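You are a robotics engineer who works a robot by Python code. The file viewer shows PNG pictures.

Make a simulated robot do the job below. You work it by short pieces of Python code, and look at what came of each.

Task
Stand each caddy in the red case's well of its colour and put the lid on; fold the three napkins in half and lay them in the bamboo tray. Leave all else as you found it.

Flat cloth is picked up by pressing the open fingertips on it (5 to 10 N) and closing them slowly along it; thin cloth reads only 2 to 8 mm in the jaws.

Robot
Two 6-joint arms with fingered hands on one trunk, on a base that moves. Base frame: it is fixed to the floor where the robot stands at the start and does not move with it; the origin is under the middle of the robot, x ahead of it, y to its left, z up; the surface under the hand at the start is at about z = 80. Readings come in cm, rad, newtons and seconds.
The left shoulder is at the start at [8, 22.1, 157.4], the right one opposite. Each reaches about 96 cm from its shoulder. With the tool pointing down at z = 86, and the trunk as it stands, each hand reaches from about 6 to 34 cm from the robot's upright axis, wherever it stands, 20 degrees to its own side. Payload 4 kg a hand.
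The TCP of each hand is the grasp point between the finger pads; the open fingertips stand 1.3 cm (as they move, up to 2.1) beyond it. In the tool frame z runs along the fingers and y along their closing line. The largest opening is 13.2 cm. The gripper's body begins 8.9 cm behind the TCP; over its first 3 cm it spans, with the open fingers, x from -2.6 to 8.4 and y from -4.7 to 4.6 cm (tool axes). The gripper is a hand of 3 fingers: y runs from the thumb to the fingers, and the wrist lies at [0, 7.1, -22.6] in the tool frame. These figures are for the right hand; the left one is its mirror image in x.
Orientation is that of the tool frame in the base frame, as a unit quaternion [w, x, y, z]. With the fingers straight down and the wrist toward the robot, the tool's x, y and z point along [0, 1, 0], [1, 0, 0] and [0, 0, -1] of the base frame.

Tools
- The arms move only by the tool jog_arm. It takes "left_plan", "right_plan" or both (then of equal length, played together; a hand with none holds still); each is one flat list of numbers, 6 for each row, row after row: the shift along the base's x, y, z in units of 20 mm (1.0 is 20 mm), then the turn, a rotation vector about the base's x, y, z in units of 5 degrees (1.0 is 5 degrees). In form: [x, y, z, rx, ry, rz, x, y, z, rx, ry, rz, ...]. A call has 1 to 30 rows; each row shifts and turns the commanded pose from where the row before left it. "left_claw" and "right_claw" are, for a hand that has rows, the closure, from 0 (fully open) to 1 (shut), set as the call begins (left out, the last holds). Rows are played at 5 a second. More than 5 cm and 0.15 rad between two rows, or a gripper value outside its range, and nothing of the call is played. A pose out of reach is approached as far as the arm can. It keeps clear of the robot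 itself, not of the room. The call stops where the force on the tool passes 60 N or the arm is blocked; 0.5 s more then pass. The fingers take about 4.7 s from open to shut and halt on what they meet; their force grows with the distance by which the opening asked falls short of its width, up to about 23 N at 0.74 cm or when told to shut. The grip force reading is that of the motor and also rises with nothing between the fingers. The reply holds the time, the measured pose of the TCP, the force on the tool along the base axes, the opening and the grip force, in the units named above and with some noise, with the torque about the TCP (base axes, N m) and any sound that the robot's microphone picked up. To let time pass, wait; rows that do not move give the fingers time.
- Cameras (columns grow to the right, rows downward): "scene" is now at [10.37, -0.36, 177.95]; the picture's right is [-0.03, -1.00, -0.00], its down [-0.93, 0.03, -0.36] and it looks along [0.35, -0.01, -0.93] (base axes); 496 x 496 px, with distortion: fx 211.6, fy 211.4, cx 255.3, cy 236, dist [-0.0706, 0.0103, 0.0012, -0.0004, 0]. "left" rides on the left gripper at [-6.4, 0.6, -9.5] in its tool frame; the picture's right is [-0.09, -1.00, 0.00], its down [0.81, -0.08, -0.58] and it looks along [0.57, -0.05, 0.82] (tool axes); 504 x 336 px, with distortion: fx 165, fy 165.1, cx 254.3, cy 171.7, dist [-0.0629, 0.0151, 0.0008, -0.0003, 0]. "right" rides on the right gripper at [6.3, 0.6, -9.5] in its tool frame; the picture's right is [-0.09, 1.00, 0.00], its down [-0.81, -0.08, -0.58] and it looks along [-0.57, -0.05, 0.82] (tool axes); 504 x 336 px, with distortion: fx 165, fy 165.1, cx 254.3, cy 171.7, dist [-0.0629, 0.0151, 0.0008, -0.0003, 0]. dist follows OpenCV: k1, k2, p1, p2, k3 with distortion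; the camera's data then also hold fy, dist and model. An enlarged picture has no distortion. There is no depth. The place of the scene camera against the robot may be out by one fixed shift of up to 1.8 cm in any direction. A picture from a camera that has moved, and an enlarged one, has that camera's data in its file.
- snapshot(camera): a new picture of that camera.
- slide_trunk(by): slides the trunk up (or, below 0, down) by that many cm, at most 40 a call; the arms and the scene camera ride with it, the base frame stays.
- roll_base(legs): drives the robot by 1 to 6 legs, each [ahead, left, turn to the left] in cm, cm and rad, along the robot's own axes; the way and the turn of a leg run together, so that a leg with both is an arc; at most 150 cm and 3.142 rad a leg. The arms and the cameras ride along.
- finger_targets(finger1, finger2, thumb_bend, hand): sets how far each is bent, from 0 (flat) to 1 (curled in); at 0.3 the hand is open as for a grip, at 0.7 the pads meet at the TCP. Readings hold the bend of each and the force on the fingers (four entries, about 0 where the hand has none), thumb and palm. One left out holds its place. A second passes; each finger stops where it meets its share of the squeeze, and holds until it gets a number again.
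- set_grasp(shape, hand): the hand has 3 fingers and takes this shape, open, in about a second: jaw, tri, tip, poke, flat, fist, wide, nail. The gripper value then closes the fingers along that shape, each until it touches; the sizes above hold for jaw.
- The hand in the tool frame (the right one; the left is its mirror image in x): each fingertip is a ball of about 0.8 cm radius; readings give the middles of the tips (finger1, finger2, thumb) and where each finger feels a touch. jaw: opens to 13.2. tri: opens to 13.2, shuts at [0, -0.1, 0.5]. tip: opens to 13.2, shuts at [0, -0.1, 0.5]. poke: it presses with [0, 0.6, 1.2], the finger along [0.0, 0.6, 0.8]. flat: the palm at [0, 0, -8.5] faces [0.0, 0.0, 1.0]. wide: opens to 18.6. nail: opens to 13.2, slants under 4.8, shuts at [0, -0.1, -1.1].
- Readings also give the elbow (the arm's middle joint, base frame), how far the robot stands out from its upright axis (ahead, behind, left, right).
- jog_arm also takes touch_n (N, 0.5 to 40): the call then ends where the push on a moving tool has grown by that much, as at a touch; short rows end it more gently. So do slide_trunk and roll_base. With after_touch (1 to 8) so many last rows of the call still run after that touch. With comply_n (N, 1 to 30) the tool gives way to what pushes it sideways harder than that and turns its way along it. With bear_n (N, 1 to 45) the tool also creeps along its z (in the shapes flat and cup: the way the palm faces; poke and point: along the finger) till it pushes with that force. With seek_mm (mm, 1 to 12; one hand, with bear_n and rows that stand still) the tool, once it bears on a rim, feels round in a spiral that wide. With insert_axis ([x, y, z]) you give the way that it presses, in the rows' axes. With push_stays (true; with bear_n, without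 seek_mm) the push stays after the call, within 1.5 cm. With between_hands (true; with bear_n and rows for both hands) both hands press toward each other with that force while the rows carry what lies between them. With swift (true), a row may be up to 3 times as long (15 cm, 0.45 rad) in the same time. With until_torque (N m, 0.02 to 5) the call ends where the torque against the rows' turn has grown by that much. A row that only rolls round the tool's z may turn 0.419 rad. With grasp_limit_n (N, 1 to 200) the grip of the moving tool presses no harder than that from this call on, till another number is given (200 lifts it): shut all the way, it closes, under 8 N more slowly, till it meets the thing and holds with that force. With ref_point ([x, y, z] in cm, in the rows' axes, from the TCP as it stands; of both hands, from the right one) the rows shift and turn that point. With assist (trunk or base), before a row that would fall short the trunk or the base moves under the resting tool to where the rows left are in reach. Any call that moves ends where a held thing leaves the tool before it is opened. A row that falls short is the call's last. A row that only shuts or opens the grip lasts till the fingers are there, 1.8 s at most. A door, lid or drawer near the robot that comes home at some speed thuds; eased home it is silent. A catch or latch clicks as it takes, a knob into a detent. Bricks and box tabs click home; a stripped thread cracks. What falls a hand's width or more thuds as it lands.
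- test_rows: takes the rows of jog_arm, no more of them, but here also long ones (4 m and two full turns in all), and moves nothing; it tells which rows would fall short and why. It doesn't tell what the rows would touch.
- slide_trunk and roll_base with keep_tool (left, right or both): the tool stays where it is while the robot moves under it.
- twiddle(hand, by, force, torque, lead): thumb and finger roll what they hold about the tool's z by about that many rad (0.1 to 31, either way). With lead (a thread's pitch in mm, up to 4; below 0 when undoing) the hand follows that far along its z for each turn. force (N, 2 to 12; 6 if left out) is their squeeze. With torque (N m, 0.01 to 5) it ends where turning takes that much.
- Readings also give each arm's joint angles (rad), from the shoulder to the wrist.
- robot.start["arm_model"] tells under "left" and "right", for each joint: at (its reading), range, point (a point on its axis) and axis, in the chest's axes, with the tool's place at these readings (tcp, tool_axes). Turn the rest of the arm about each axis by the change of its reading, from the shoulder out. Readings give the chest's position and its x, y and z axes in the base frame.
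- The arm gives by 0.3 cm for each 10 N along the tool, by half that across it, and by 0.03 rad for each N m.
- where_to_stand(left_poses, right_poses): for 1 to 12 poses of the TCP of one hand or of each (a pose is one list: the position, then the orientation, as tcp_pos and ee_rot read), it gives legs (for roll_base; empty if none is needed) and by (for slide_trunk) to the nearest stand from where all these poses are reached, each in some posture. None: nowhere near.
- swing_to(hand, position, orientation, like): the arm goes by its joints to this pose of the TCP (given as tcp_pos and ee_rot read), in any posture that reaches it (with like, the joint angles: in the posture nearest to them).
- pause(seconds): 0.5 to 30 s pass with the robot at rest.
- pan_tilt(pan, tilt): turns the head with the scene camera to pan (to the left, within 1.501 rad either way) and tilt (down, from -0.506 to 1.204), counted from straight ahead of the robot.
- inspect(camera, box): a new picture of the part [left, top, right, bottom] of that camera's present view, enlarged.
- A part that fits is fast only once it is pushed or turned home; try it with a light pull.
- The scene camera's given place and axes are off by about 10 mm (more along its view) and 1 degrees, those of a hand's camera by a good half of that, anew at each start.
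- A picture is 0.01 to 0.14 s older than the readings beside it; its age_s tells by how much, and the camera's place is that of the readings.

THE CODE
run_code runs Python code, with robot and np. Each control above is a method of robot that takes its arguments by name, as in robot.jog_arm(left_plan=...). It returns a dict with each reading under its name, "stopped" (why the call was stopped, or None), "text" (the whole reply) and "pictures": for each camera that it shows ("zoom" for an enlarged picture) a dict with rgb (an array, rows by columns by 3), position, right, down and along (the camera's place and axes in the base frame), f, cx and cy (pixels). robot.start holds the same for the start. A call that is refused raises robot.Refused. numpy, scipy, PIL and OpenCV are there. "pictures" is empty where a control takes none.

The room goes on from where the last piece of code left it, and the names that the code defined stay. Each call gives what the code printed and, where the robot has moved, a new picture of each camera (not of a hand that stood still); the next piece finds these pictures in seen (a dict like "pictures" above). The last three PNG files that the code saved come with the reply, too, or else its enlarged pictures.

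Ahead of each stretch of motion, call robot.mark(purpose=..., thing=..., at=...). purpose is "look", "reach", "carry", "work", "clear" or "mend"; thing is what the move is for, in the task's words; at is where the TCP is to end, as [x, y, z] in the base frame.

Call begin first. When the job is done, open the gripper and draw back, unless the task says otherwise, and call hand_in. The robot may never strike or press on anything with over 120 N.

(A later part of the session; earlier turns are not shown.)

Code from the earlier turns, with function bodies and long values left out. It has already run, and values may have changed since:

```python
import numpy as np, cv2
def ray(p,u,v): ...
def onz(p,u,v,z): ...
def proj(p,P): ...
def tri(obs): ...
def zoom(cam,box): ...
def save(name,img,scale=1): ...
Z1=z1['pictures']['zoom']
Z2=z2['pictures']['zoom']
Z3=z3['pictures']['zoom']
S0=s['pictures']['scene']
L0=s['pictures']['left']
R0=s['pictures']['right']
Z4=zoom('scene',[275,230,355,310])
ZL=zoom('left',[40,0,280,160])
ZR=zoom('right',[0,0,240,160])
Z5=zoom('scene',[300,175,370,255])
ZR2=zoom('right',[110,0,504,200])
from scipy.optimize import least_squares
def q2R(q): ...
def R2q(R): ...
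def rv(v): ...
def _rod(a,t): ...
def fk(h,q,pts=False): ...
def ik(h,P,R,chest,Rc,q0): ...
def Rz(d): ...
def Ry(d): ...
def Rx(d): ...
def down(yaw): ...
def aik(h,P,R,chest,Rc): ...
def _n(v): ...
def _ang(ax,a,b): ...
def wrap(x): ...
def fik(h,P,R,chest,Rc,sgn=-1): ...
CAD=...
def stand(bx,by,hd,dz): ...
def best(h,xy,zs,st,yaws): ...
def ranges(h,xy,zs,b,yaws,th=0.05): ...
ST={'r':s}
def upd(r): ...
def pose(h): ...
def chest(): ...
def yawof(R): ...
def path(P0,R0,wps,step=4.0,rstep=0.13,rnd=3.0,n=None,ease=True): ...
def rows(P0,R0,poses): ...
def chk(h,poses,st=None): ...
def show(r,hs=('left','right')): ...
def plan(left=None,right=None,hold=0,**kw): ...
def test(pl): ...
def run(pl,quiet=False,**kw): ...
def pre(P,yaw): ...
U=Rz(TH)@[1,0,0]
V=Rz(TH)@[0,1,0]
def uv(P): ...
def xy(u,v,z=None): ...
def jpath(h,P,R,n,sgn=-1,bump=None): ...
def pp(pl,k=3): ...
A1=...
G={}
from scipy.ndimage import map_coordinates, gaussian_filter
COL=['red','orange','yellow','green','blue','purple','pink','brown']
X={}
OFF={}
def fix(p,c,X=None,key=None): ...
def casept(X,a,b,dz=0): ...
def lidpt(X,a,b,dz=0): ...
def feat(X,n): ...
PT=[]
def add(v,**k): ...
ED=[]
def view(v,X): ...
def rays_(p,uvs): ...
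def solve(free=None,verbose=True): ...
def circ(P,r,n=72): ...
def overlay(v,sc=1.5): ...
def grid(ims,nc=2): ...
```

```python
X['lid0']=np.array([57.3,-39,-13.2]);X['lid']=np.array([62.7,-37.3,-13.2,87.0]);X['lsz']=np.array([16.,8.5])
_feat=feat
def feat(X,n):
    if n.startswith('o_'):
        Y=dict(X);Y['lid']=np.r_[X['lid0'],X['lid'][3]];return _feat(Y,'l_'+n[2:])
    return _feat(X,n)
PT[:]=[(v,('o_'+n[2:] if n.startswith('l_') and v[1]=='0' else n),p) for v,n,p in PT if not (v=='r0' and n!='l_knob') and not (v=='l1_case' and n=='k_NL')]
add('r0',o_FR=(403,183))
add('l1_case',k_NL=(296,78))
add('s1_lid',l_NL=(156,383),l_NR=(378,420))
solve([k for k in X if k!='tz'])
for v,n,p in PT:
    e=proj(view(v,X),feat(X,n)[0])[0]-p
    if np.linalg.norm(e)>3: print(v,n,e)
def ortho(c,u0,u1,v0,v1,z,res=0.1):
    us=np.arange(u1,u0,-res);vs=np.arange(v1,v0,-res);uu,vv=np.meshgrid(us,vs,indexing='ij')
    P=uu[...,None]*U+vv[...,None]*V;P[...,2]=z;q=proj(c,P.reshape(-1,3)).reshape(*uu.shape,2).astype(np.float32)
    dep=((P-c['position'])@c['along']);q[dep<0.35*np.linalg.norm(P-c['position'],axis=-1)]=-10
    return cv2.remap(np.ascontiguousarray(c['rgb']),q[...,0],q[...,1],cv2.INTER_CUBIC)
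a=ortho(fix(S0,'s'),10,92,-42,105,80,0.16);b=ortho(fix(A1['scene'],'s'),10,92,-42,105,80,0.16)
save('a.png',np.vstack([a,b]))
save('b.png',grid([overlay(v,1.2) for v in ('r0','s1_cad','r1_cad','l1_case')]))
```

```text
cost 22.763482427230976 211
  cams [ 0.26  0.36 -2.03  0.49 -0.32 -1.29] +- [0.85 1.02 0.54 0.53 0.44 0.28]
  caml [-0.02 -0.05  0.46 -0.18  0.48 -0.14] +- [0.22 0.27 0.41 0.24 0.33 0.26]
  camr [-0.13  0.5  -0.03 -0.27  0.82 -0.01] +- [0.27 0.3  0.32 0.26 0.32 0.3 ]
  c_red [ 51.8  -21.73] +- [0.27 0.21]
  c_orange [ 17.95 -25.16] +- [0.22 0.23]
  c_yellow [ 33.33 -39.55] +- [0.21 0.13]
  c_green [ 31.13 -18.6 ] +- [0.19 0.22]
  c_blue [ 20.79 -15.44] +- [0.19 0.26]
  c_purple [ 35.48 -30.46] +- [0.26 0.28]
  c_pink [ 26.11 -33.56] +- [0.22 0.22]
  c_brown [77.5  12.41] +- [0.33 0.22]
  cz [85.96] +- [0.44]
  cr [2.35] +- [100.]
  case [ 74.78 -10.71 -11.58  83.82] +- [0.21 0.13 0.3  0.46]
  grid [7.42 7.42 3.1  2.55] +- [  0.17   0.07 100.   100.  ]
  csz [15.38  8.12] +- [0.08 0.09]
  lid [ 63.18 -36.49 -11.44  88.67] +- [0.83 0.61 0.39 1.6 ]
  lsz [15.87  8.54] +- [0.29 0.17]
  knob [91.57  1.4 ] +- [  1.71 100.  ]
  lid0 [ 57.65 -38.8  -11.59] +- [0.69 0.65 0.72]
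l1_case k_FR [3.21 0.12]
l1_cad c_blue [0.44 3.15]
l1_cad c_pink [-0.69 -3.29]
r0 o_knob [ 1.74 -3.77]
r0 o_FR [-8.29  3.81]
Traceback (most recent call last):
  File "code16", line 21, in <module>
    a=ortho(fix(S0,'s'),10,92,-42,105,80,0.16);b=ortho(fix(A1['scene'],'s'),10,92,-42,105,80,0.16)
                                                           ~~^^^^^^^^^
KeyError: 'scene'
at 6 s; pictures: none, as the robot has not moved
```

```python
def snap(c): return robot.snapshot(camera=c)['pictures'][c]
G['s1']=snap('scene');G['r1']=snap('right');G['l1']=snap('left');G['s0']=S0
def edges(v,n,w=0.35,n_t=72,minfrac=0.35,rad=None,add_=True):
    c=view(v,X);P,r0=feat(X,n);r0=rad or r0
    im=G[v].setdefault('_s',gaussian_filter(G[v]['rgb'].astype(float),(0.7,0.7,0)))
    t=np.linspace(0,2*np.pi,n_t,endpoint=False);rs=np.linspace(r0-w,r0+w,41)
    Q=P+np.stack([np.cos(t),np.sin(t),0*t],1)[:,None]*rs[None,:,None]
    if ((Q.reshape(-1,3)-c['position'])@c['along']).min()<2: return 0
    q=proj(c,Q.reshape(-1,3)).reshape(n_t,-1,2);H,W=im.shape[:2]
    ok=((q[...,0]>2)&(q[...,0]<W-3)&(q[...,1]>2)&(q[...,1]<H-3)).all(1)
    if ok.sum()<n_t*minfrac: return 0
    I=np.stack([map_coordinates(im[...,k],[q[...,1],q[...,0]],order=1,mode='nearest') for k in range(3)],-1)
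    g=np.linalg.norm(I[:,2:]-I[:,:-2],axis=-1);j=g.argmax(1)+1
    inner=np.array([I[i,max(j[i]-9,0)] for i in range(n_t)]);outer=np.array([I[i,min(j[i]+9,40)] for i in range(n_t)])
    ok&=(j>2)&(j<38)&(np.linalg.norm(inner-outer,axis=1)>18)
    if ok.sum()<n_t*minfrac: return 0
    pts=Q[np.arange(n_t),j][:,:2];best_=None;idx=np.where(ok)[0];rng=np.random.default_rng(0)
    tol=max(0.04,0.8*np.linalg.norm(P-c['position'])/c['f'])
    for _ in range(150):
        a=pts[rng.choice(idx,3,replace=False)];A=np.c_[2*a,np.ones(3)]
        if abs(np.linalg.det(A))<.5: continue
        so=np.linalg.solve(A,(a**2).sum(1));rr=np.sqrt(so[2]+so[:2]@so[:2])
        if abs(rr-r0)>w: continue
        inl=ok&(np.abs(np.linalg.norm(pts-so[:2],axis=1)-rr)<tol)
        if best_ is None or inl.sum()>best_[0].sum(): best_=(inl,so[:2],rr)
    if best_ is None or best_[0].sum()<n_t*minfrac: return 0
    inl=best_[0];a=pts[inl];so=np.linalg.lstsq(np.c_[2*a,np.ones(len(a))],(a**2).sum(1),rcond=None)[0];rr=np.sqrt(so[2]+so[:2]@so[:2])
    if add_:
        ED[:]=[e for e in ED if (e[0],e[1])!=(v,n)];ED.append((v,n,rays_(c,q[np.arange(n_t),j][inl])))
    return (int(inl.sum()),np.round(so[:2]-P[:2],2),round(rr,2))
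X['cr'][:]=2.42;X['grid'][2]=3.3
for v in ('r1_cad','s1_cad','s0_cad','l1_cad','r0_cad','r1_case','l1_case','s1_case','s1_lid'):
    print(v,{n:e for n in COL if (e:=edges(v,'c_'+n,0.4))})
for v in ('r1_case','l1_case','s1_case','s0_case','l0_case'):
    print(v,{n:e for n in COL if (e:=edges(v,'w_'+n,0.35))})
a=ortho(fix(S0,'s'),10,92,-42,105,80,0.16);b=ortho(fix(G['s1'],'s'),10,92,-42,105,80,0.16)
save('a.png',np.vstack([a,b]))
```

```text
r1_cad {'orange': (70, array([0.1 , 0.09]), np.float64(2.45)), 'yellow': (59, array([0.28, 0.07]), np.float64(2.41)), 'green': (64, array([0.27, 0.15]), np.float64(2.39)), 'blue': (52, array([0.34, 0.12]), np.float64(2.39)), 'purple': (41, array([0.32, 0.06]), np.float64(2.42)), 'pink': (53, array([0.07, 0.05]), np.float64(2.41))}
s1_cad {'orange': (44, array([-0.03, -0.04]), np.float64(2.41)), 'yellow': (45, array([0.24, 0.02]), np.float64(2.37)), 'green': (70, array([0.07, 0.04]), np.float64(2.4)), 'blue': (66, array([ 0.1 , -0.02]), np.float64(2.4)), 'purple': (62, array([0.18, 0.01]), np.float64(2.4))}
s0_cad {'orange': (67, array([-0.03, -0.03]), np.float64(2.41)), 'yellow': (60, array([0.17, 0.01]), np.float64(2.41)), 'green': (68, array([0.06, 0.03]), np.float64(2.4)), 'blue': (66, array([ 0.11, -0.02]), np.float64(2.4)), 'purple': (63, array([0.18, 0.  ]), np.float64(2.4)), 'pink': (59, array([-0.04, -0.06]), np.float64(2.41))}
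l1_cad {'orange': (39, array([-0.2, -0.1]), np.float64(2.42)), 'yellow': (66, array([ 0.13, -0.17]), np.float64(2.42)), 'green': (72, array([ 0.01, -0.02]), np.float64(2.41)), 'blue': (72, array([-0.01, -0.01]), np.float64(2.41)), 'purple': (72, array([ 0.14, -0.15]), np.float64(2.41)), 'pink': (69, array([-0.17, -0.21]), np.float64(2.43))}
r0_cad {'yellow': (72, array([ 0.  , -0.19]), np.float64(2.39)), 'purple': (34, array([ 0.08, -0.24]), np.float64(2.37))}
r1_case {'red': (64, array([ 0.13, -0.06]), np.float64(2.4)), 'brown': (33, array([0.29, 0.1 ]), np.float64(2.46))}
l1_case {'brown': (61, array([0.13, 0.02]), np.float64(2.41))}
s1_case {'red': (68, array([-0.01, -0.12]), np.float64(2.4)), 'brown': (59, array([0.04, 0.1 ]), np.float64(2.42))}
s1_lid {'red': (68, array([ 0.  , -0.12]), np.float64(2.41))}
r1_case {'red': (56, array([ 0.28, -0.05]), np.float64(3.33)), 'orange': (57, array([ 0.27, -0.05]), np.float64(3.34)), 'yellow': (58, array([ 0.25, -0.03]), np.float64(3.35)), 'green': (65, array([ 0.25, -0.02]), np.float64(3.32)), 'blue': (63, array([ 0.25, -0.09]), np.float64(3.33)), 'purple': (66, array([ 0.23, -0.08]), np.float64(3.32)), 'pink': (63, array([ 0.23, -0.06]), np.float64(3.34)), 'brown': (72, array([ 0.23, -0.04]), np.float64(3.33))}
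l1_case {'red': (72, array([ 0.1 , -0.15]), np.float64(3.34)), 'orange': (72, array([ 0.1 , -0.15]), np.float64(3.34)), 'yellow': (72, array([ 0.11, -0.15]), np.float64(3.35)), 'green': (69, array([ 0.09, -0.12]), np.float64(3.32)), 'blue': (71, array([ 0.08, -0.16]), np.float64(3.34)), 'purple': (72, array([ 0.07, -0.17]), np.float64(3.33)), 'pink': (71, array([ 0.09, -0.17]), np.float64(3.34)), 'brown': (66, array([ 0.09, -0.14]), np.float64(3.32))}
s1_case {'red': (72, array([0.09, 0.01]), np.float64(3.34)), 'orange': (72, array([0.09, 0.01]), np.float64(3.34)), 'yellow': (72, array([0.1 , 0.02]), np.float64(3.35)), 'green': (72, array([0.1 , 0.04]), np.float64(3.33)), 'blue': (72, array([ 0.04, -0.05]), np.float64(3.34)), 'purple': (72, array([ 0.06, -0.04]), np.float64(3.33)), 'pink': (72, array([ 0.07, -0.02]), np.float64(3.34)), 'brown': (71, array([ 0.07, -0.  ]), np.float64(3.33))}
s0_case {'red': (57, array([0.06, 0.  ]), np.float64(3.34)), 'orange': (72, array([ 0.08, -0.  ]), np.float64(3.35)), 'yellow': (71, array([0.08, 0.01]), np.float64(3.34)), 'green': (72, array([0.09, 0.03]), np.float64(3.33)), 'blue': (72, array([ 0.03, -0.05]), np.float64(3.35)), 'purple': (72, array([ 0.04, -0.05]), np.float64(3.34)), 'pink': (72, array([ 0.05, -0.04]), np.float64(3.35)), 'brown': (72, array([ 0.07, -0.01]), np.float64(3.33))}
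l0_case {'red': (49, array([ 0.13, -0.08]), np.float64(3.36)), 'blue': (72, array([ 0.08, -0.09]), np.float64(3.37))}
at 6 s; pictures: a.png
```

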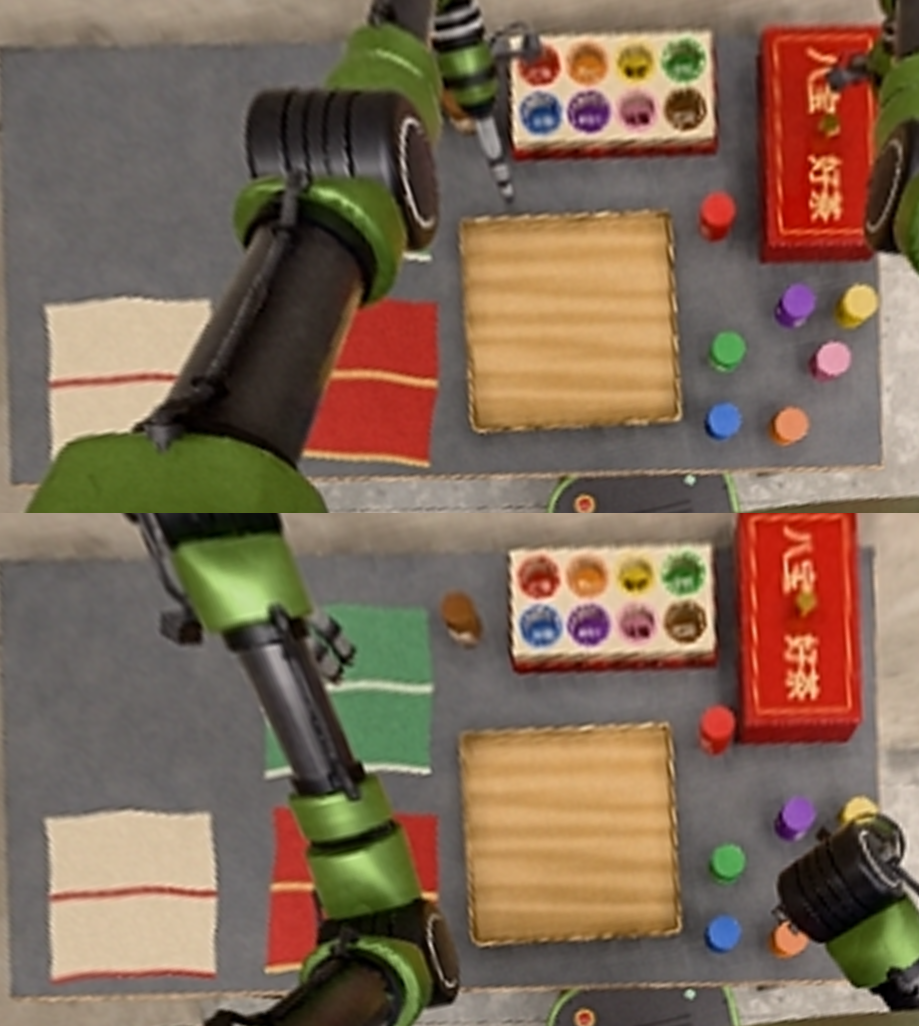

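```python
X['grid'][2]=3.34
for v in ('l1_case','s1_case','r1_case'):
    print(v,{n:e for n in COL if (e:=edges(v,'i_'+n,0.25,rad=2.62,add_=False))})
solve([k for k in X if k!='tz'])
TH=X['case'][2];U=Rz(TH)@[1,0,0];V=Rz(TH)@[0,1,0]
def T(*obs): return tri([(view(v,X),a,b) for v,a,b in obs])
print('base NL top',T(('l1_case',302,50),('r1_case',392,196),('s1_case',107,307),('l0_case',349,207)))
print('base NR',T(('r1_case',138,96),('s1_case',437,371)))
print('napkin',T(('s0',*proj(S0,onz(Z2,410,256,80))[0]),('l0',298,187),('l1',235,70)))
print('green nap',T(('l0',269,183),('l1',252,95),('s1_nap',699/1.6,403/1.6)))
print('table NL',T(('l0',284,297),('r1',465,251),('s1_nap',37/1.6,565/1.6)))
save('a.png',grid([overlay(v,1.8) for v in ('l0_case','l1_case')],1))
save('b.png',grid([overlay(v,1.8) for v in ('s1_case',)],1))
```

```text
l1_case {'red': (49, array([ 0.04, -0.1 ]), np.float64(2.59)), 'orange': (64, array([ 0.05, -0.11]), np.float64(2.6)), 'yellow': (70, array([ 0.08, -0.1 ]), np.float64(2.6)), 'green': (57, array([ 0.08, -0.11]), np.float64(2.58)), 'blue': (54, array([ 0.06, -0.13]), np.float64(2.6)), 'purple': (56, array([ 0.04, -0.12]), np.float64(2.59)), 'pink': (67, array([ 0.07, -0.12]), np.float64(2.61)), 'brown': (54, array([ 0.06, -0.09]), np.float64(2.57))}
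s1_case {'red': (49, array([0.16, 0.06]), np.float64(2.64)), 'orange': (52, array([0.07, 0.  ]), np.float64(2.59)), 'yellow': (63, array([0.06, 0.02]), np.float64(2.61)), 'green': (44, array([0.15, 0.08]), np.float64(2.65)), 'blue': (55, array([0.11, 0.02]), np.float64(2.63)), 'purple': (58, array([0.09, 0.  ]), np.float64(2.62)), 'pink': (70, array([ 0.03, -0.03]), np.float64(2.61)), 'brown': (53, array([ 0.16, -0.02]), np.float64(2.66))}
r1_case {'red': (42, array([ 0.15, -0.04]), np.float64(2.61)), 'orange': (43, array([ 0.18, -0.07]), np.float64(2.59)), 'yellow': (56, array([ 0.15, -0.06]), np.float64(2.61)), 'green': (44, array([0.16, 0.05]), np.float64(2.64)), 'blue': (45, array([ 0.17, -0.02]), np.float64(2.66)), 'purple': (39, array([ 0.1, -0. ]), np.float64(2.66)), 'pink': (58, array([ 0.15, -0.08]), np.float64(2.61)), 'brown': (49, array([0.15, 0.03]), np.float64(2.64))}
cost 30.081376804032892 4298
  cams [-0.31 -0.08 -2.1   0.24 -0.04 -1.15] +- [0.51 0.62 0.41 0.33 0.26 0.13]
  caml [ 0.01 -0.19  0.6  -0.23  0.41 -0.13] +- [0.12 0.25 0.37 0.12 0.18 0.09]
  camr [-0.01  0.36 -0.18 -0.22  0.77 -0.03] +- [0.12 0.24 0.33 0.12 0.16 0.13]
  c_red [ 51.74 -21.82] +- [0.08 0.07]
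  c_orange [ 17.82 -25.09] +- [0.07 0.08]
  c_yellow [ 33.4  -39.52] +- [0.06 0.04]
  c_green [ 31.17 -18.46] +- [0.06 0.08]
  c_blue [ 20.87 -15.32] +- [0.07 0.1 ]
  c_purple [ 35.59 -30.43] +- [0.06 0.05]
  c_pink [ 25.96 -33.55] +- [0.07 0.06]
  c_brown [77.51 12.46] +- [0.14 0.07]
  cz [85.95] +- [0.41]
  cr [2.41] +- [0.01]
  case [ 74.76 -10.77 -11.53  83.81] +- [0.1  0.06 0.14 0.41]
  grid [7.42 7.4  3.33 2.55] +- [  0.04   0.02   0.02 100.  ]
  csz [15.41  8.07] +- [0.06 0.07]
  lid [ 63.33 -36.68 -11.6   88.29] +- [0.67 0.47 0.32 1.21]
  lsz [15.91  8.59] +- [0.22 0.14]
  knob [91.19  1.4 ] +- [  1.4 100. ]
  lid0 [ 57.83 -38.86 -11.41] +- [0.53 0.54 0.87]
base NL top (array([69.72,  6.83, 80.54]), [0.23, 0.29, 0.54, 0.21])
base NR (array([ 62.79, -24.84,  81.13]), [0.02, 0.02])
napkin (array([50.4 , 24.09, 80.26]), [0.14, 0.14, 0.21])
green nap (array([57.13, 23.54, 80.41]), [0.2, 0.24, 0.06])
table NL (array([37.96, 96.9 , 79.67]), [0.19, 0.39, 0.31])
at 6 s; pictures: a.png, b.png
```

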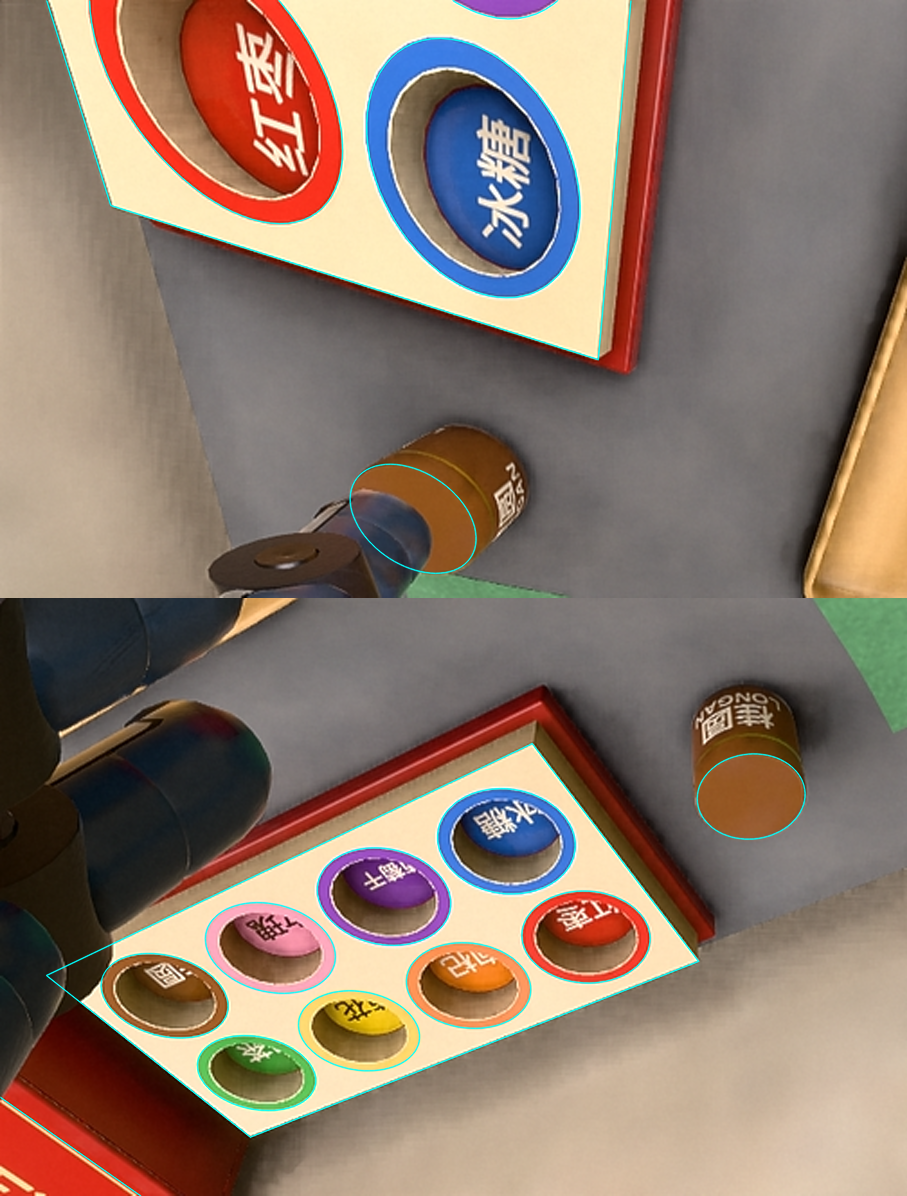

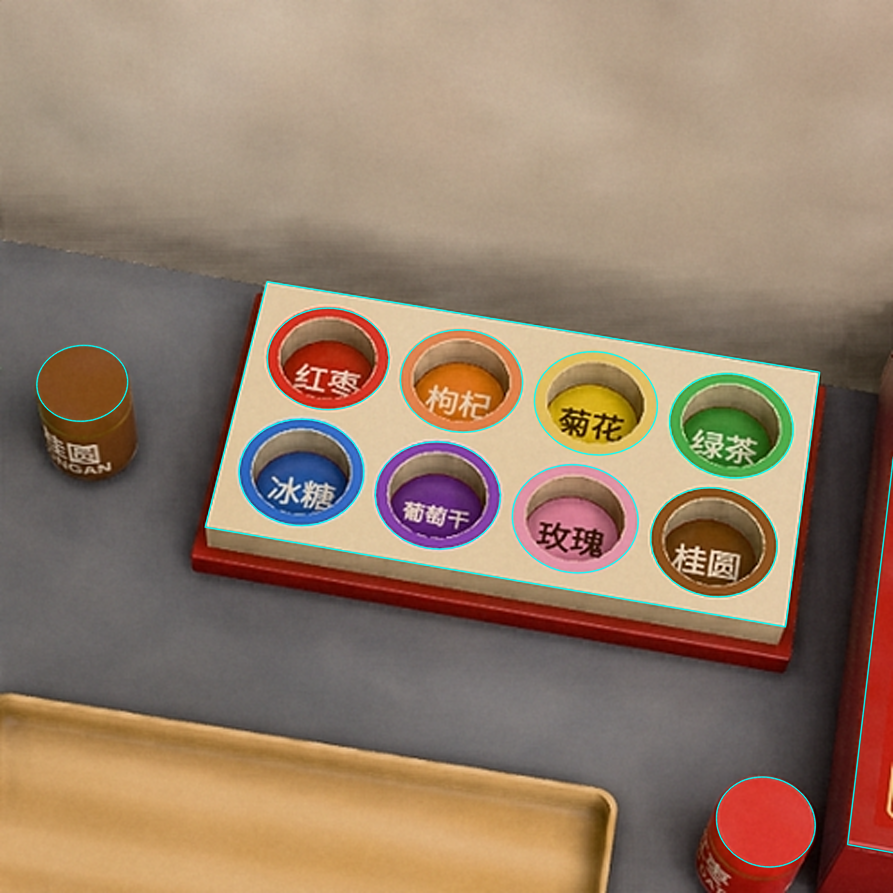

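```python
c=view('s1',X)
print('near edge u',[uv(onz(view(v,X),a,b,80)) for v,a,b in [('s1_nap',37/1.6,565/1.6)]],uv(onz(fix(Z1,'s'),373,487,80)))
def leg(tx,ty,thd):
    x,y,hd=ST['r']['robot x, y, heading'];d=np.radians(thd)-hd
    D=Rz(-np.degrees(hd+d/2))@[tx-x,ty-y,0];k=np.sinc(d/2/np.pi)
    return [float(D[0]/k),float(D[1]/k),float(d)]
B=(7.3,12.6,TH);print(uv(np.array(B[:2])))
st=stand(*B,-16)
for n in COL:
    if n in('red','brown'): continue
    print(n,best('right',X['c_'+n],(84.5,89),st,range(85,151,10)),best('right',feat(X,'w_'+n)[0][:2],(85.6,91),st,range(120,161,10)))
robot.mark(purpose='reach',thing='blue caddy',at=[23,-14.8,91])
r=upd(robot.roll_base(legs=[leg(*B)]));show(r);print(r['robot x, y, heading'])
if r['stopped'] is None:
    G['r2_cad']=zoom('right',[130,50,320,177]);G['r2_case']=zoom('right',[150,190,310,297])
    r=upd(robot.slide_trunk(by=-16));show(r);print(r['text'])
```

```text
near edge u [array([ 17.48, 102.18])] [ 16.11 -36.92]
[ 4.63 13.81]
orange (np.float64(0.11699454735553116), 85) (np.float64(0.19241272178816898), 160)
yellow (np.float64(0.5089777792655368), 85) (np.float64(0.2949203020260313), 150)
green (np.float64(0.2460807118580024), 95) (np.float64(0.325346985821767), 140)
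blue (np.float64(0.12006540747728733), 85) (np.float64(0.5053219593400926), 160)
purple (np.float64(0.41248219431737865), 85) (np.float64(0.6777104820353628), 140)
pink (np.float64(0.2950068951201694), 85) (np.float64(0.6561724883591749), 130)
t 8.5 stopped: None
  left [ 67.66  25.81 116.22] yaw -148.0 tilt 0.1 F [-0.3, -0.3, -1.1] M [0.08, -0.06, 0.01] w 7.78 g 0.2 ff [0.1, 0.1, 0.0, 0.1, 0.0, 0.0]
  right [ 22.93 -14.79 107.12] yaw 108.5 tilt 0.3 F [-0.4, -0.6, -0.4] M [0.08, -0.08, 0.03] w 7.7 g 0.0 ff [0.1, 0.0, 0.0, 0.0, 0.1, 0.1]
[7.5, 12.8, -0.207]
t 10.9 stopped: None
  left [ 67.8   25.88 100.29] yaw -148.2 tilt 0.1 F [0.2, -0.6, 0.2] M [0.11, 0.02, 0.03] w 7.78 g 0.0 ff [0.1, 0.0, 0.0, 0.0, 0.1, 0.0]
  right [ 23.02 -14.72  91.24] yaw 108.4 tilt 0.3 F [0.0, -0.3, 0.3] M [0.06, 0.0, 0.02] w 7.7 g 0.1 ff [0.0, 0.1, 0.1, 0.0, 0.0, 0.0]
clock: 10.9
left_tcp_pos: [67.8, 25.88, 100.29]
left_ee_rot: [0.001, 0.874, -0.486, 0.0]
left_wrist_force: [0.2, -0.6, 0.2]
left_moment: [0.11, 0.02, 0.03]
left_width: 7.78
left_grasp_force: 0.0
left_shape: jaw
left_bend: [0.47, 0.47, 0.46]
left_finger forces: [0.1, 0.0, 0.0, 0.0, 0.1, 0.0]
left_fingertips: [[-1.22, 4.55, 0.64], [1.23, 4.64, 0.55], [0.06, -4.7, 0.53]]
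left_joint angles: [-0.044, 0.258, 0.0, 1.934, -0.482, -1.656, -2.513]
left_elbow: [32.6, 29.5, 106.1]
right_tcp_pos: [23.02, -14.72, 91.24]
right_ee_rot: [-0.002, -0.16, 0.987, 0.001]
right_wrist_force: [0.0, -0.3, 0.3]
right_moment: [0.06, 0.0, 0.02]
right_width: 7.7
right_grasp_force: 0.1
right_shape: jaw
right_bend: [0.47, 0.47, 0.47]
right_finger forces: [0.0, 0.1, 0.1, 0.0, 0.0, 0.0]
right_fingertips: [[1.28, 4.55, 0.52], [-1.25, 4.58, 0.45], [-0.02, -4.64, 0.4]]
right_joint angles: [-0.449, -0.798, 0.0, 2.52, -0.695, -1.641, -1.728]
right_elbow: [-12.6, -16.4, 112.5]
trunk travel left (down, up): [-66.6, 17.4]
robot x, y, heading: [7.5, 12.8, -0.207]
stands out: [63.0, 29.0, 32.0, 40.0]
chest position: [7.64, 12.68, 141.33]
chest axes: [[0.9796, -0.2008, -0.0013], [0.2008, 0.9796, 0.0003], [0.0012, -0.0005, 1.0]]
head pan, tilt: [-0.028, 1.204]
at 11 s; pictures: scene, right, left, 033_zoom.png, 034_zoom.png
```

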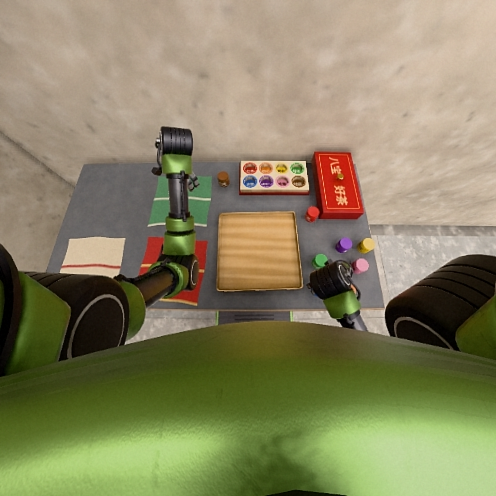

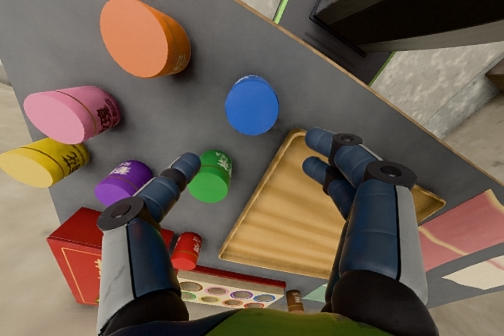

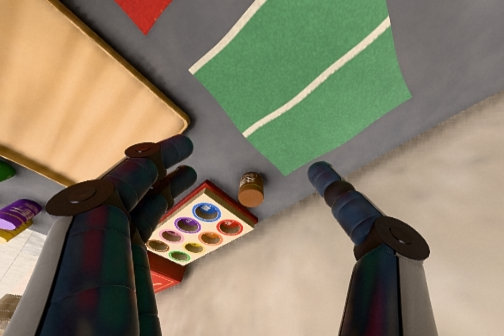

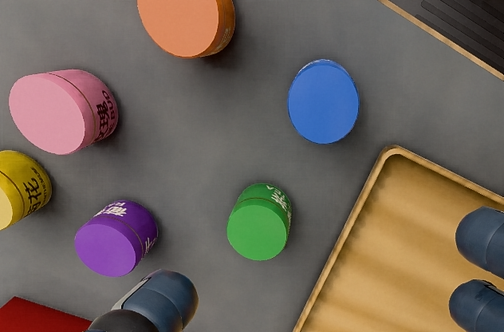

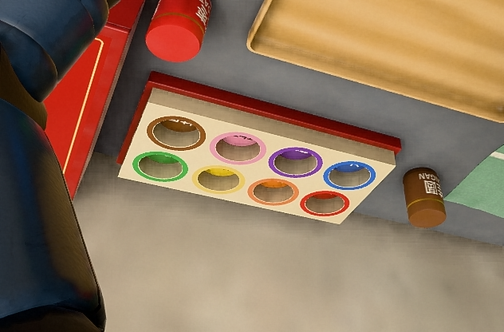

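```python
X['off0']=np.zeros(3)
for k in ('s0','l0','r0','s1','l1','r1'): OFF[k]='off0'
def zoomon(cam,P,half=45,aspect=None):
    p=snap(cam);q=proj(fix(p,cam[0]),P);H,W=p['rgb'].shape[:2]
    l,t=q.min(0)-half;r_,b=q.max(0)+half
    return zoom(cam,[int(max(l,0)),int(max(t,0)),int(min(r_,W)),int(min(b,H))])
def alledges(v,cs=(),ws=(),w=0.4,add_=True):
    o={}
    for n in cs:
        e=edges(v,'c_'+n,w,add_=add_)
        if e: o['c_'+n]=e
    for n in ws:
        e=edges(v,'w_'+n,min(w,.35),add_=add_)
        if e: o['w_'+n]=e
    print(v,' '.join(f"{k}:{e[0]},{e[1]},{e[2]}" for k,e in o.items()))
wells=lambda:np.array([feat(X,'w_'+n)[0] for n in COL])
G['r3_a']=zoom('right',[80,0,310,153]);G['r3_b']=zoom('right',[0,70,240,230]);G['r3_case']=zoom('right',[160,225,320,331])
G['l3_case']=zoom('left',[135,160,285,275]);G['s3_case']=zoom('scene',[212,140,316,225]);G['s3_cad']=zoom('scene',[295,195,385,285])
G['r3_tip']=zoom('right',[150,110,350,243]);G['l3_tip']=zoom('left',[150,110,350,243])
for v in ('r2_cad','r3_a','r3_b','s3_cad'): alledges(v,[n for n in COL if n!='brown'])
for v in ('r2_case','l3_case','s3_case'): alledges(v,['red','brown'],COL)
save('a.png',grid([overlay('r3_tip',2),overlay('l3_tip',2)],1))
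def tips(h,r=None):
    r=r or ST['r'];return np.array(r[h+'_tcp_pos'])+np.array(r[h+'_fingertips'])@q2R(r[h+'_ee_rot']).T
ims=[]
for v,h in (('r3_tip','right'),('l3_tip','left')):
    c=view(v,X);im=cv2.resize(c['rgb'],None,fx=2,fy=2,interpolation=cv2.INTER_CUBIC)
    for t in tips(h):
        d=_n(t-c['position']);a=_n(np.cross(d,c['down']));b=np.cross(d,a);an=np.linspace(0,2*np.pi,40)
        q=proj(c,t+0.8*(np.outer(np.cos(an),a)+np.outer(np.sin(an),b)));cv2.polylines(im,[np.round(((q+.5)*2-.5)*8).astype(np.int32)],True,(0,255,255),1,cv2.LINE_AA,3)
    ims.append(im[:450])
save('a.png',grid(ims,1))
```

```text
r2_cad c_orange:38,[0.06 0.09],2.4 c_green:67,[0.03 0.03],2.39 c_blue:51,[0.01 0.03],2.42 c_purple:69,[0.   0.04],2.4 c_pink:59,[0.02 0.06],2.41
r3_a c_orange:54,[-0.01  0.19],2.36 c_blue:49,[-0.09  0.04],2.4
r3_b c_yellow:48,[-0.15  0.17],2.4 c_green:57,[-0.16  0.07],2.37 c_purple:43,[-0.2   0.15],2.39 c_pink:63,[-0.11  0.2 ],2.38
s3_cad c_red:66,[-0.01 -0.11],2.4 c_yellow:64,[ 0.01 -0.06],2.4 c_green:58,[-0.03 -0.08],2.4 c_purple:70,[-0.01 -0.05],2.4 c_pink:64,[-0.01 -0.06],2.41
r2_case c_red:67,[-0.01 -0.01],2.41 c_brown:48,[-0.01 -0.1 ],2.44 w_red:68,[ 0.03 -0.07],3.33 w_orange:71,[ 0.05 -0.08],3.33 w_yellow:72,[ 0.03 -0.08],3.34 w_green:69,[ 0.02 -0.08],3.33 w_blue:71,[-0.01 -0.09],3.32 w_purple:72,[ 0.   -0.09],3.31 w_pink:71,[-0.02 -0.08],3.34 w_brown:71,[-0.02 -0.07],3.32
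l3_case c_brown:58,[-0.01 -0.11],2.42 w_red:71,[ 0.02 -0.09],3.33 w_orange:70,[ 0.01 -0.1 ],3.35 w_yellow:72,[ 0.01 -0.12],3.34 w_green:69,[-0.   -0.11],3.31 w_blue:70,[ 0.02 -0.09],3.33 w_purple:72,[ 0.01 -0.09],3.33 w_pink:69,[-0.   -0.11],3.35 w_brown:57,[-0.01 -0.11],3.32
s3_case c_red:47,[ 0.01 -0.09],2.41 c_brown:64,[-0.06 -0.15],2.41 w_red:72,[ 0.   -0.13],3.34 w_orange:72,[-0.   -0.12],3.34 w_yellow:72,[-0.01 -0.12],3.35 w_green:72,[-0.02 -0.11],3.32 w_blue:72,[-0.02 -0.13],3.33 w_purple:72,[-0.02 -0.13],3.33 w_pink:72,[-0.02 -0.12],3.34 w_brown:72,[-0.02 -0.11],3.32
at 11 s; pictures: a.png
```

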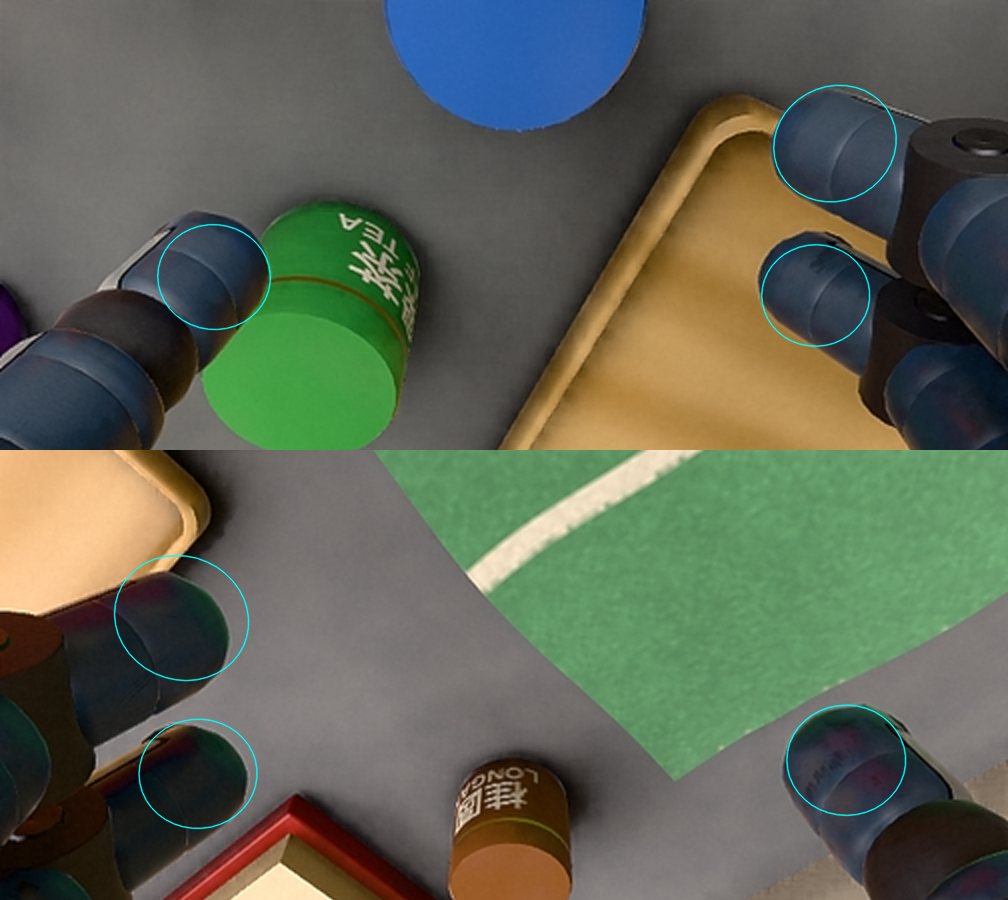

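```python
tr=tips('right');tl=tips('left')
for k,P in zip(('t_r1','t_r2','t_r3','t_l1','t_l2','t_l3'),list(tr)+list(tl)): X[k]=P
add('r3_tip',t_r1=(417,73),t_r2=(406,142),t_r3=(106,133));add('l3_tip',t_l1=(83,89),t_l2=(95,164),t_l3=(420,155))
FREE=lambda:[k for k in X if k!='tz' and not k.startswith('t_')]
solve(FREE())
for v in ('r3_a','r3_b'): alledges(v,[n for n in COL if n!='brown'],add_=False)
print(wells())
```

```text
cost 44.579982571614956 7211
  cams [-0.84 -0.2  -2.01  0.12  0.21 -1.09] +- [0.25 0.21 0.12 0.11 0.13 0.07]
  caml [ 0.11 -0.26  0.78 -0.21  0.25 -0.07] +- [0.04 0.06 0.08 0.07 0.07 0.06]
  camr [ 0.04  0.49 -0.27  0.01  0.84  0.13] +- [0.05 0.06 0.08 0.04 0.06 0.06]
  c_red [ 51.71 -21.79] +- [0.05 0.05]
  c_orange [ 17.75 -24.96] +- [0.04 0.04]
  c_yellow [ 33.32 -39.5 ] +- [0.04 0.04]
  c_green [ 31.14 -18.36] +- [0.04 0.04]
  c_blue [ 20.83 -15.18] +- [0.04 0.04]
  c_purple [ 35.53 -30.36] +- [0.04 0.03]
  c_pink [ 25.89 -33.49] +- [0.04 0.04]
  c_brown [77.47 12.4 ] +- [0.07 0.06]
  cz [85.86] +- [0.1]
  cr [2.41] +- [0.01]
  case [ 74.72 -10.82 -11.64  83.68] +- [0.04 0.05 0.11 0.1 ]
  grid [7.41 7.4  3.33 2.55] +- [  0.03   0.01   0.01 100.  ]
  csz [15.4   8.06] +- [0.05 0.06]
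  lid [ 63.6  -36.95 -11.77  87.58] +- [0.59 0.42 0.31 0.98]
  lsz [16.02  8.67] +- [0.19 0.12]
  knob [90.53  1.4 ] +- [  1.2 100. ]
  lid0 [ 58.05 -39.16 -11.74] +- [0.45 0.49 0.77]
  off0 [ 0.05  0.04 -0.06] +- [0.03 0.04 0.05]
r3_a c_orange:54,[0.02 0.01],2.4 c_blue:49,[-0.03 -0.01],2.44
r3_b c_yellow:50,[0.   0.02],2.41 c_green:58,[-0.02  0.  ],2.39 c_purple:40,[-0.05 -0.01],2.38 c_pink:63,[-0.    0.01],2.4
[[ 80.59  -0.7   83.68]
 [ 79.09  -7.94  83.68]
 [ 77.6  -15.19  83.68]
 [ 76.11 -22.44  83.68]
 [ 73.33   0.8   83.68]
 [ 71.84  -6.45  83.68]
 [ 70.34 -13.7   83.68]
 [ 68.85 -20.95  83.68]]
at 11 s; pictures: none, as the robot has not moved
```

```python
GZ=84.7
def grip(h,lim=10,n=2):
    r=upd(robot.jog_arm(**{h+'_plan':[0]*6*n,h+'_claw':1.0},grasp_limit_n=lim));show(r,[h]);print('  tips',r[h+'_fingertips']);return r
def pickpos(n,yaw,z=GZ): return np.r_[X['c_'+n],z]-down(yaw)[:,1]*0.1
P=pickpos('blue',108)
robot.mark(purpose='reach',thing='blue caddy',at=list(P))
pl=plan(right=[(P+[0,0,4],down(108)),(P,None)],step=2.0,rnd=1.5);print(chk('right',pl['right']))
r=run(pl)
r=grip('right');print(r['text'])
```

```text
('min margin 0.07 at 0/5, end 0.23, max joint step 0.06', array([-0.42, -0.85,  0.  ,  2.34, -0.7 , -1.45, -1.6 ]))
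t 12.3 stopped: None
  right [ 20.83 -15.25  84.6 ] yaw 108.1 tilt 0.1 F [-0.1, 0.1, -0.1] M [-0.04, -0.04, 0.03] w 7.7 g 0.1 ff [0.1, 0.0, 0.1, 0.0, 0.1, 0.0]
t 14.5 stopped: None
  right [ 20.81 -15.26  84.57] yaw 108.1 tilt 0.1 F [-0.3, -0.2, -0.2] M [0.01, -0.07, 0.04] w 4.21 g 10.2 ff [5.0, 5.1, 0.0, 0.0, 10.3, 0.1]
  tips [[1.17, 2.89, 0.47], [-1.27, 2.97, 0.44], [0.03, -2.99, 0.4]]
clock: 14.5
left_tcp_pos: [67.77, 25.88, 100.21]
left_ee_rot: [0.001, 0.875, -0.485, -0.002]
left_wrist_force: [0.2, -0.4, 0.1]
left_mean force: [0.19, -0.64, 0.04]
left_moment: [0.07, 0.02, 0.03]
left_width: 7.78
left_grasp_force: 0.1
left_shape: jaw
left_bend: [0.47, 0.47, 0.46]
left_finger forces: [0.1, 0.1, 0.0, 0.1, 0.0, 0.1]
left_fingertips: [[-1.22, 4.55, 0.64], [1.23, 4.64, 0.55], [0.06, -4.7, 0.53]]
left_joint angles: [-0.044, 0.258, 0.0, 1.932, -0.482, -1.655, -2.513]
left_elbow: [32.6, 29.5, 106.1]
right_tcp_pos: [20.81, -15.26, 84.57]
right_ee_rot: [0.0, -0.157, 0.988, 0.001]
right_wrist_force: [-0.3, -0.2, -0.2]
right_mean force: [-0.28, -0.05, -0.02]
right_moment: [0.01, -0.07, 0.04]
right_width: 4.21
right_grasp_force: 10.2
right_shape: jaw
right_bend: [0.57, 0.57, 0.57]
right_finger forces: [5.0, 5.1, 0.0, 0.0, 10.3, 0.1]
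right_fingertips: [[1.17, 2.89, 0.47], [-1.27, 2.97, 0.44], [0.03, -2.99, 0.4]]
right_touch: [[0.99, 2.48, 0.42], [-1.02, 2.34, 0.47], [0.01, -2.26, 0.41]]
right_joint angles: [-0.454, -0.855, 0.0, 2.34, -0.7, -1.463, -1.566]
right_elbow: [-14.1, -16.9, 113.9]
right joints allow a turn about the tool's z of: [0.873, -0.524]
trunk travel left (down, up): [-66.6, 17.4]
robot x, y, heading: [7.5, 12.8, -0.207]
stands out: [63.0, 29.0, 32.0, 41.0]
chest position: [7.6, 12.68, 141.35]
chest axes: [[0.9796, -0.2008, -0.001], [0.2008, 0.9796, 0.0003], [0.0009, -0.0005, 1.0]]
head pan, tilt: [-0.028, 1.204]
at 15 s; pictures: scene, right
```

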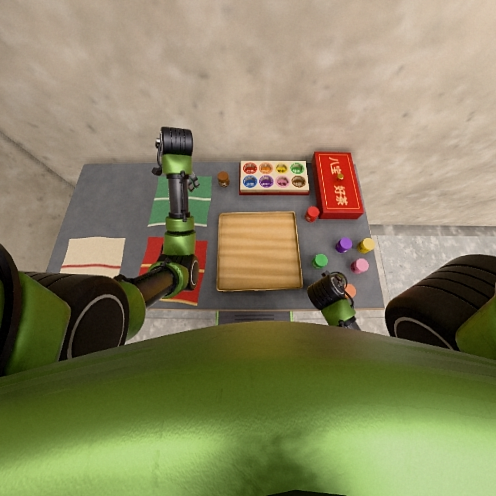

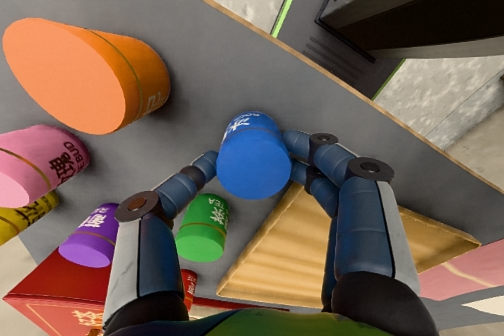

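```python
NV=[10]
def held(h,guess=(0,0.1,-1.25)):
    """top circle of the held caddy in the tool frame"""
    NV[0]+=1;v=f'{h[0]}{NV[0]}_h';G[v]=zoom(h,[170,95,340,215]);P,R=pose(h);c=view(v,X)
    g=P+R@np.array(guess);sv=(X['c_blue'].copy(),X['cz'].copy());e=0
    for it in range(3):
        X['c_blue']=g[:2];X['cz']=g[2:3];e=edges(v,'c_blue',0.35 if it==0 else 0.2,add_=False)
        if not e: break
        g=np.r_[g[:2]+e[1],g[2]];g=c['position']+(g-c['position'])*X['cr'][0]/e[2]
    X['c_blue'],X['cz']=sv
    o=R.T@(g-P);print('  held',o,'top z %.2f'%g[2],e);return o
def placepos(n,yaw,o,z): 
    W=feat(X,'w_'+n)[0];return np.r_[(W-down(yaw)@o)[:2],z]
o=held('right')
yaw=145;T1=placepos('blue',yaw,o,89.4);P,R=pose('right')
pl=plan(right=[(P+[0,0,5.2],None),(T1+[-2,-0.6,2.2],down(yaw)),(T1,None)],step=4.0,rnd=2.5);print(chk('right',pl['right']))
robot.mark(purpose='carry',thing='blue caddy',at=list(T1))
r=run(pl)
o=held('right',o)
G['r4_case']=zoom('right',[130,60,400,240]);G['r4']=snap('right')
alledges('r4_case',[],COL,add_=False)
G['l4_case']=zoom('left',[135,160,285,275])
save('a.png',grid([overlay('r4_case',1.6),overlay('l4_case',1.6)],1))
```

```text
held [-0.04  0.12 -1.28] top z 85.85 (53, array([ 0., -0.]), np.float64(2.41))
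('min margin 0.09 at 3/20, end 0.61, max joint step 0.14', array([-0.46,  0.61,  0.  ,  1.04, -0.55, -1.21, -2.19]))
t 19.7 stopped: None
  right [73.43  0.74 89.35] yaw 145.0 tilt 0.1 F [-0.2, -0.6, -0.9] M [0.09, -0.04, 0.04] w 4.21 g 9.8 ff [5.1, 5.1, 0.0, 0.0, 10.4, 0.0]
  held [-0.12  0.16 -1.27] top z 90.62 (51, array([0., 0.]), np.float64(2.42))
r4_case w_red:46,[-0.05  0.08],3.32 w_orange:39,[-0.05  0.09],3.34 w_blue:40,[-0.03  0.08],3.34 w_purple:33,[-0.04  0.09],3.33
at 20 s; pictures: scene, right, a.png
```

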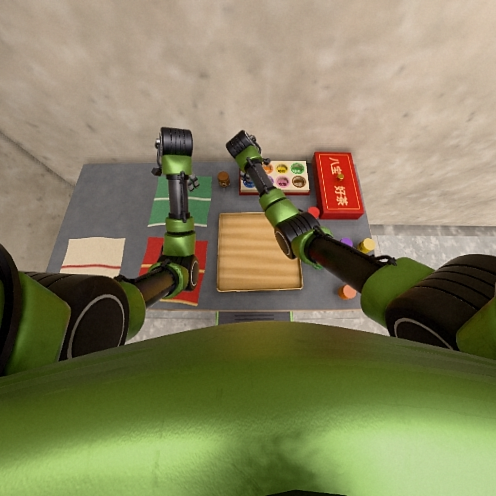

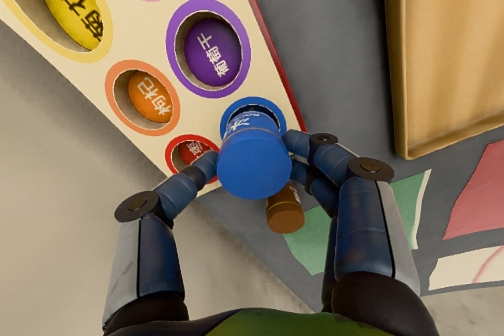

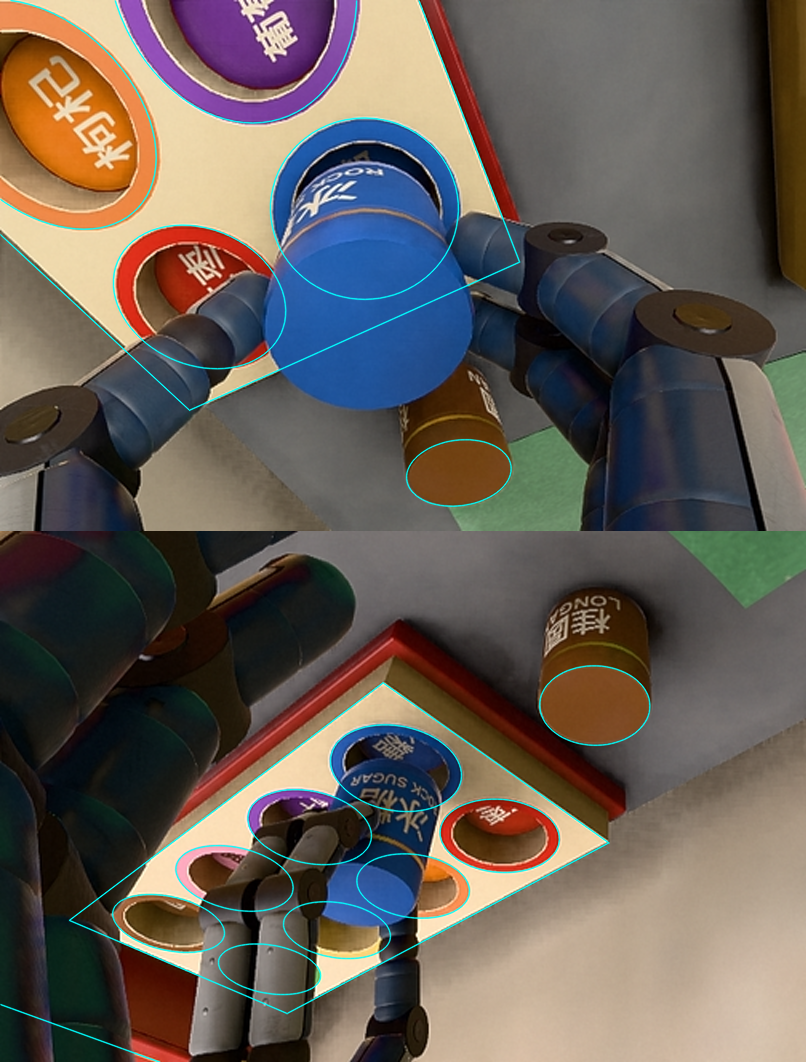

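```python
def drawc(im,c,P,sc,col=(0,255,255),closed=True):
    cv2.polylines(im,[np.round(((proj(c,P)+.5)*sc-.5)*8).astype(np.int32)],closed,col,1,cv2.LINE_AA,3)
def heldview(v,h,o,sc=2):
    c=view(v,X);im=cv2.resize(c['rgb'],None,fx=sc,fy=sc,interpolation=cv2.INTER_CUBIC);P,R=pose(h);t=P+R@o
    drawc(im,c,circ(t,2.41),sc);drawc(im,c,circ(t-[0,0,5.9],2.41),sc,(255,255,0));return im
G['l4_z']=zoom('left',[180,190,240,250]);G['r4_z']=zoom('right',[205,90,305,165])
save('a.png',grid([heldview('l4_z','right',o,1.3),heldview('r4_z','right',o,1.3)],2))
```

```text
at 20 s; pictures: a.png
```

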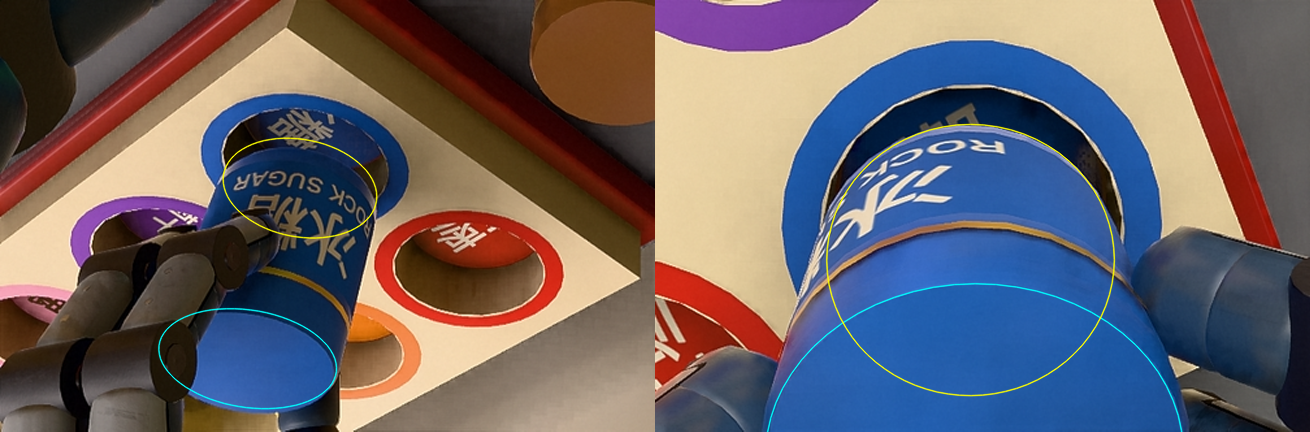

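```python
def lower(h,Txy,zfast,zend,touch=4,fine=0.15,R1=None):
    P,R=pose(h);R1=R if R1 is None else R1;ps=[]
    n=max(2,int(np.ceil((P[2]-zfast)/0.5)))
    for i,z in enumerate(np.linspace(P[2],zfast,n+1)[1:]): ps.append((np.r_[Txy,z],R1))
    for z in np.arange(zfast-fine,zend-1e-6,-fine): ps.append((np.r_[Txy,z],R1))
    return run({h:ps},touch_n=touch)
Txy=placepos('blue',145,o,0)[:2]+[-0.04,0.08];print(Txy)
robot.mark(purpose='carry',thing='blue caddy',at=[*Txy,85.8])
r=lower('right',Txy,86.3,85.2)
o=held('right',o)
```

```text
[73.36  0.69]
t 22.6 stopped: stopped in row 12 (right hand): the force on the tool changed by as much as was asked; the commanded pose now lies on the row's line, as far along as the tool got
  right [73.42  0.62 86.11] yaw 145.0 tilt 0.1 F [-0.2, -0.5, 0.8] M [0.09, -0.03, 0.04] w 4.21 g 9.9 ff [5.6, 5.3, 0.0, 0.0, 10.9, 0.0]
  held [-0.1   0.15 -1.3 ] top z 87.41 (51, array([-0.,  0.]), np.float64(2.42))
at 23 s; pictures: scene, right, 058_zoom.png
```

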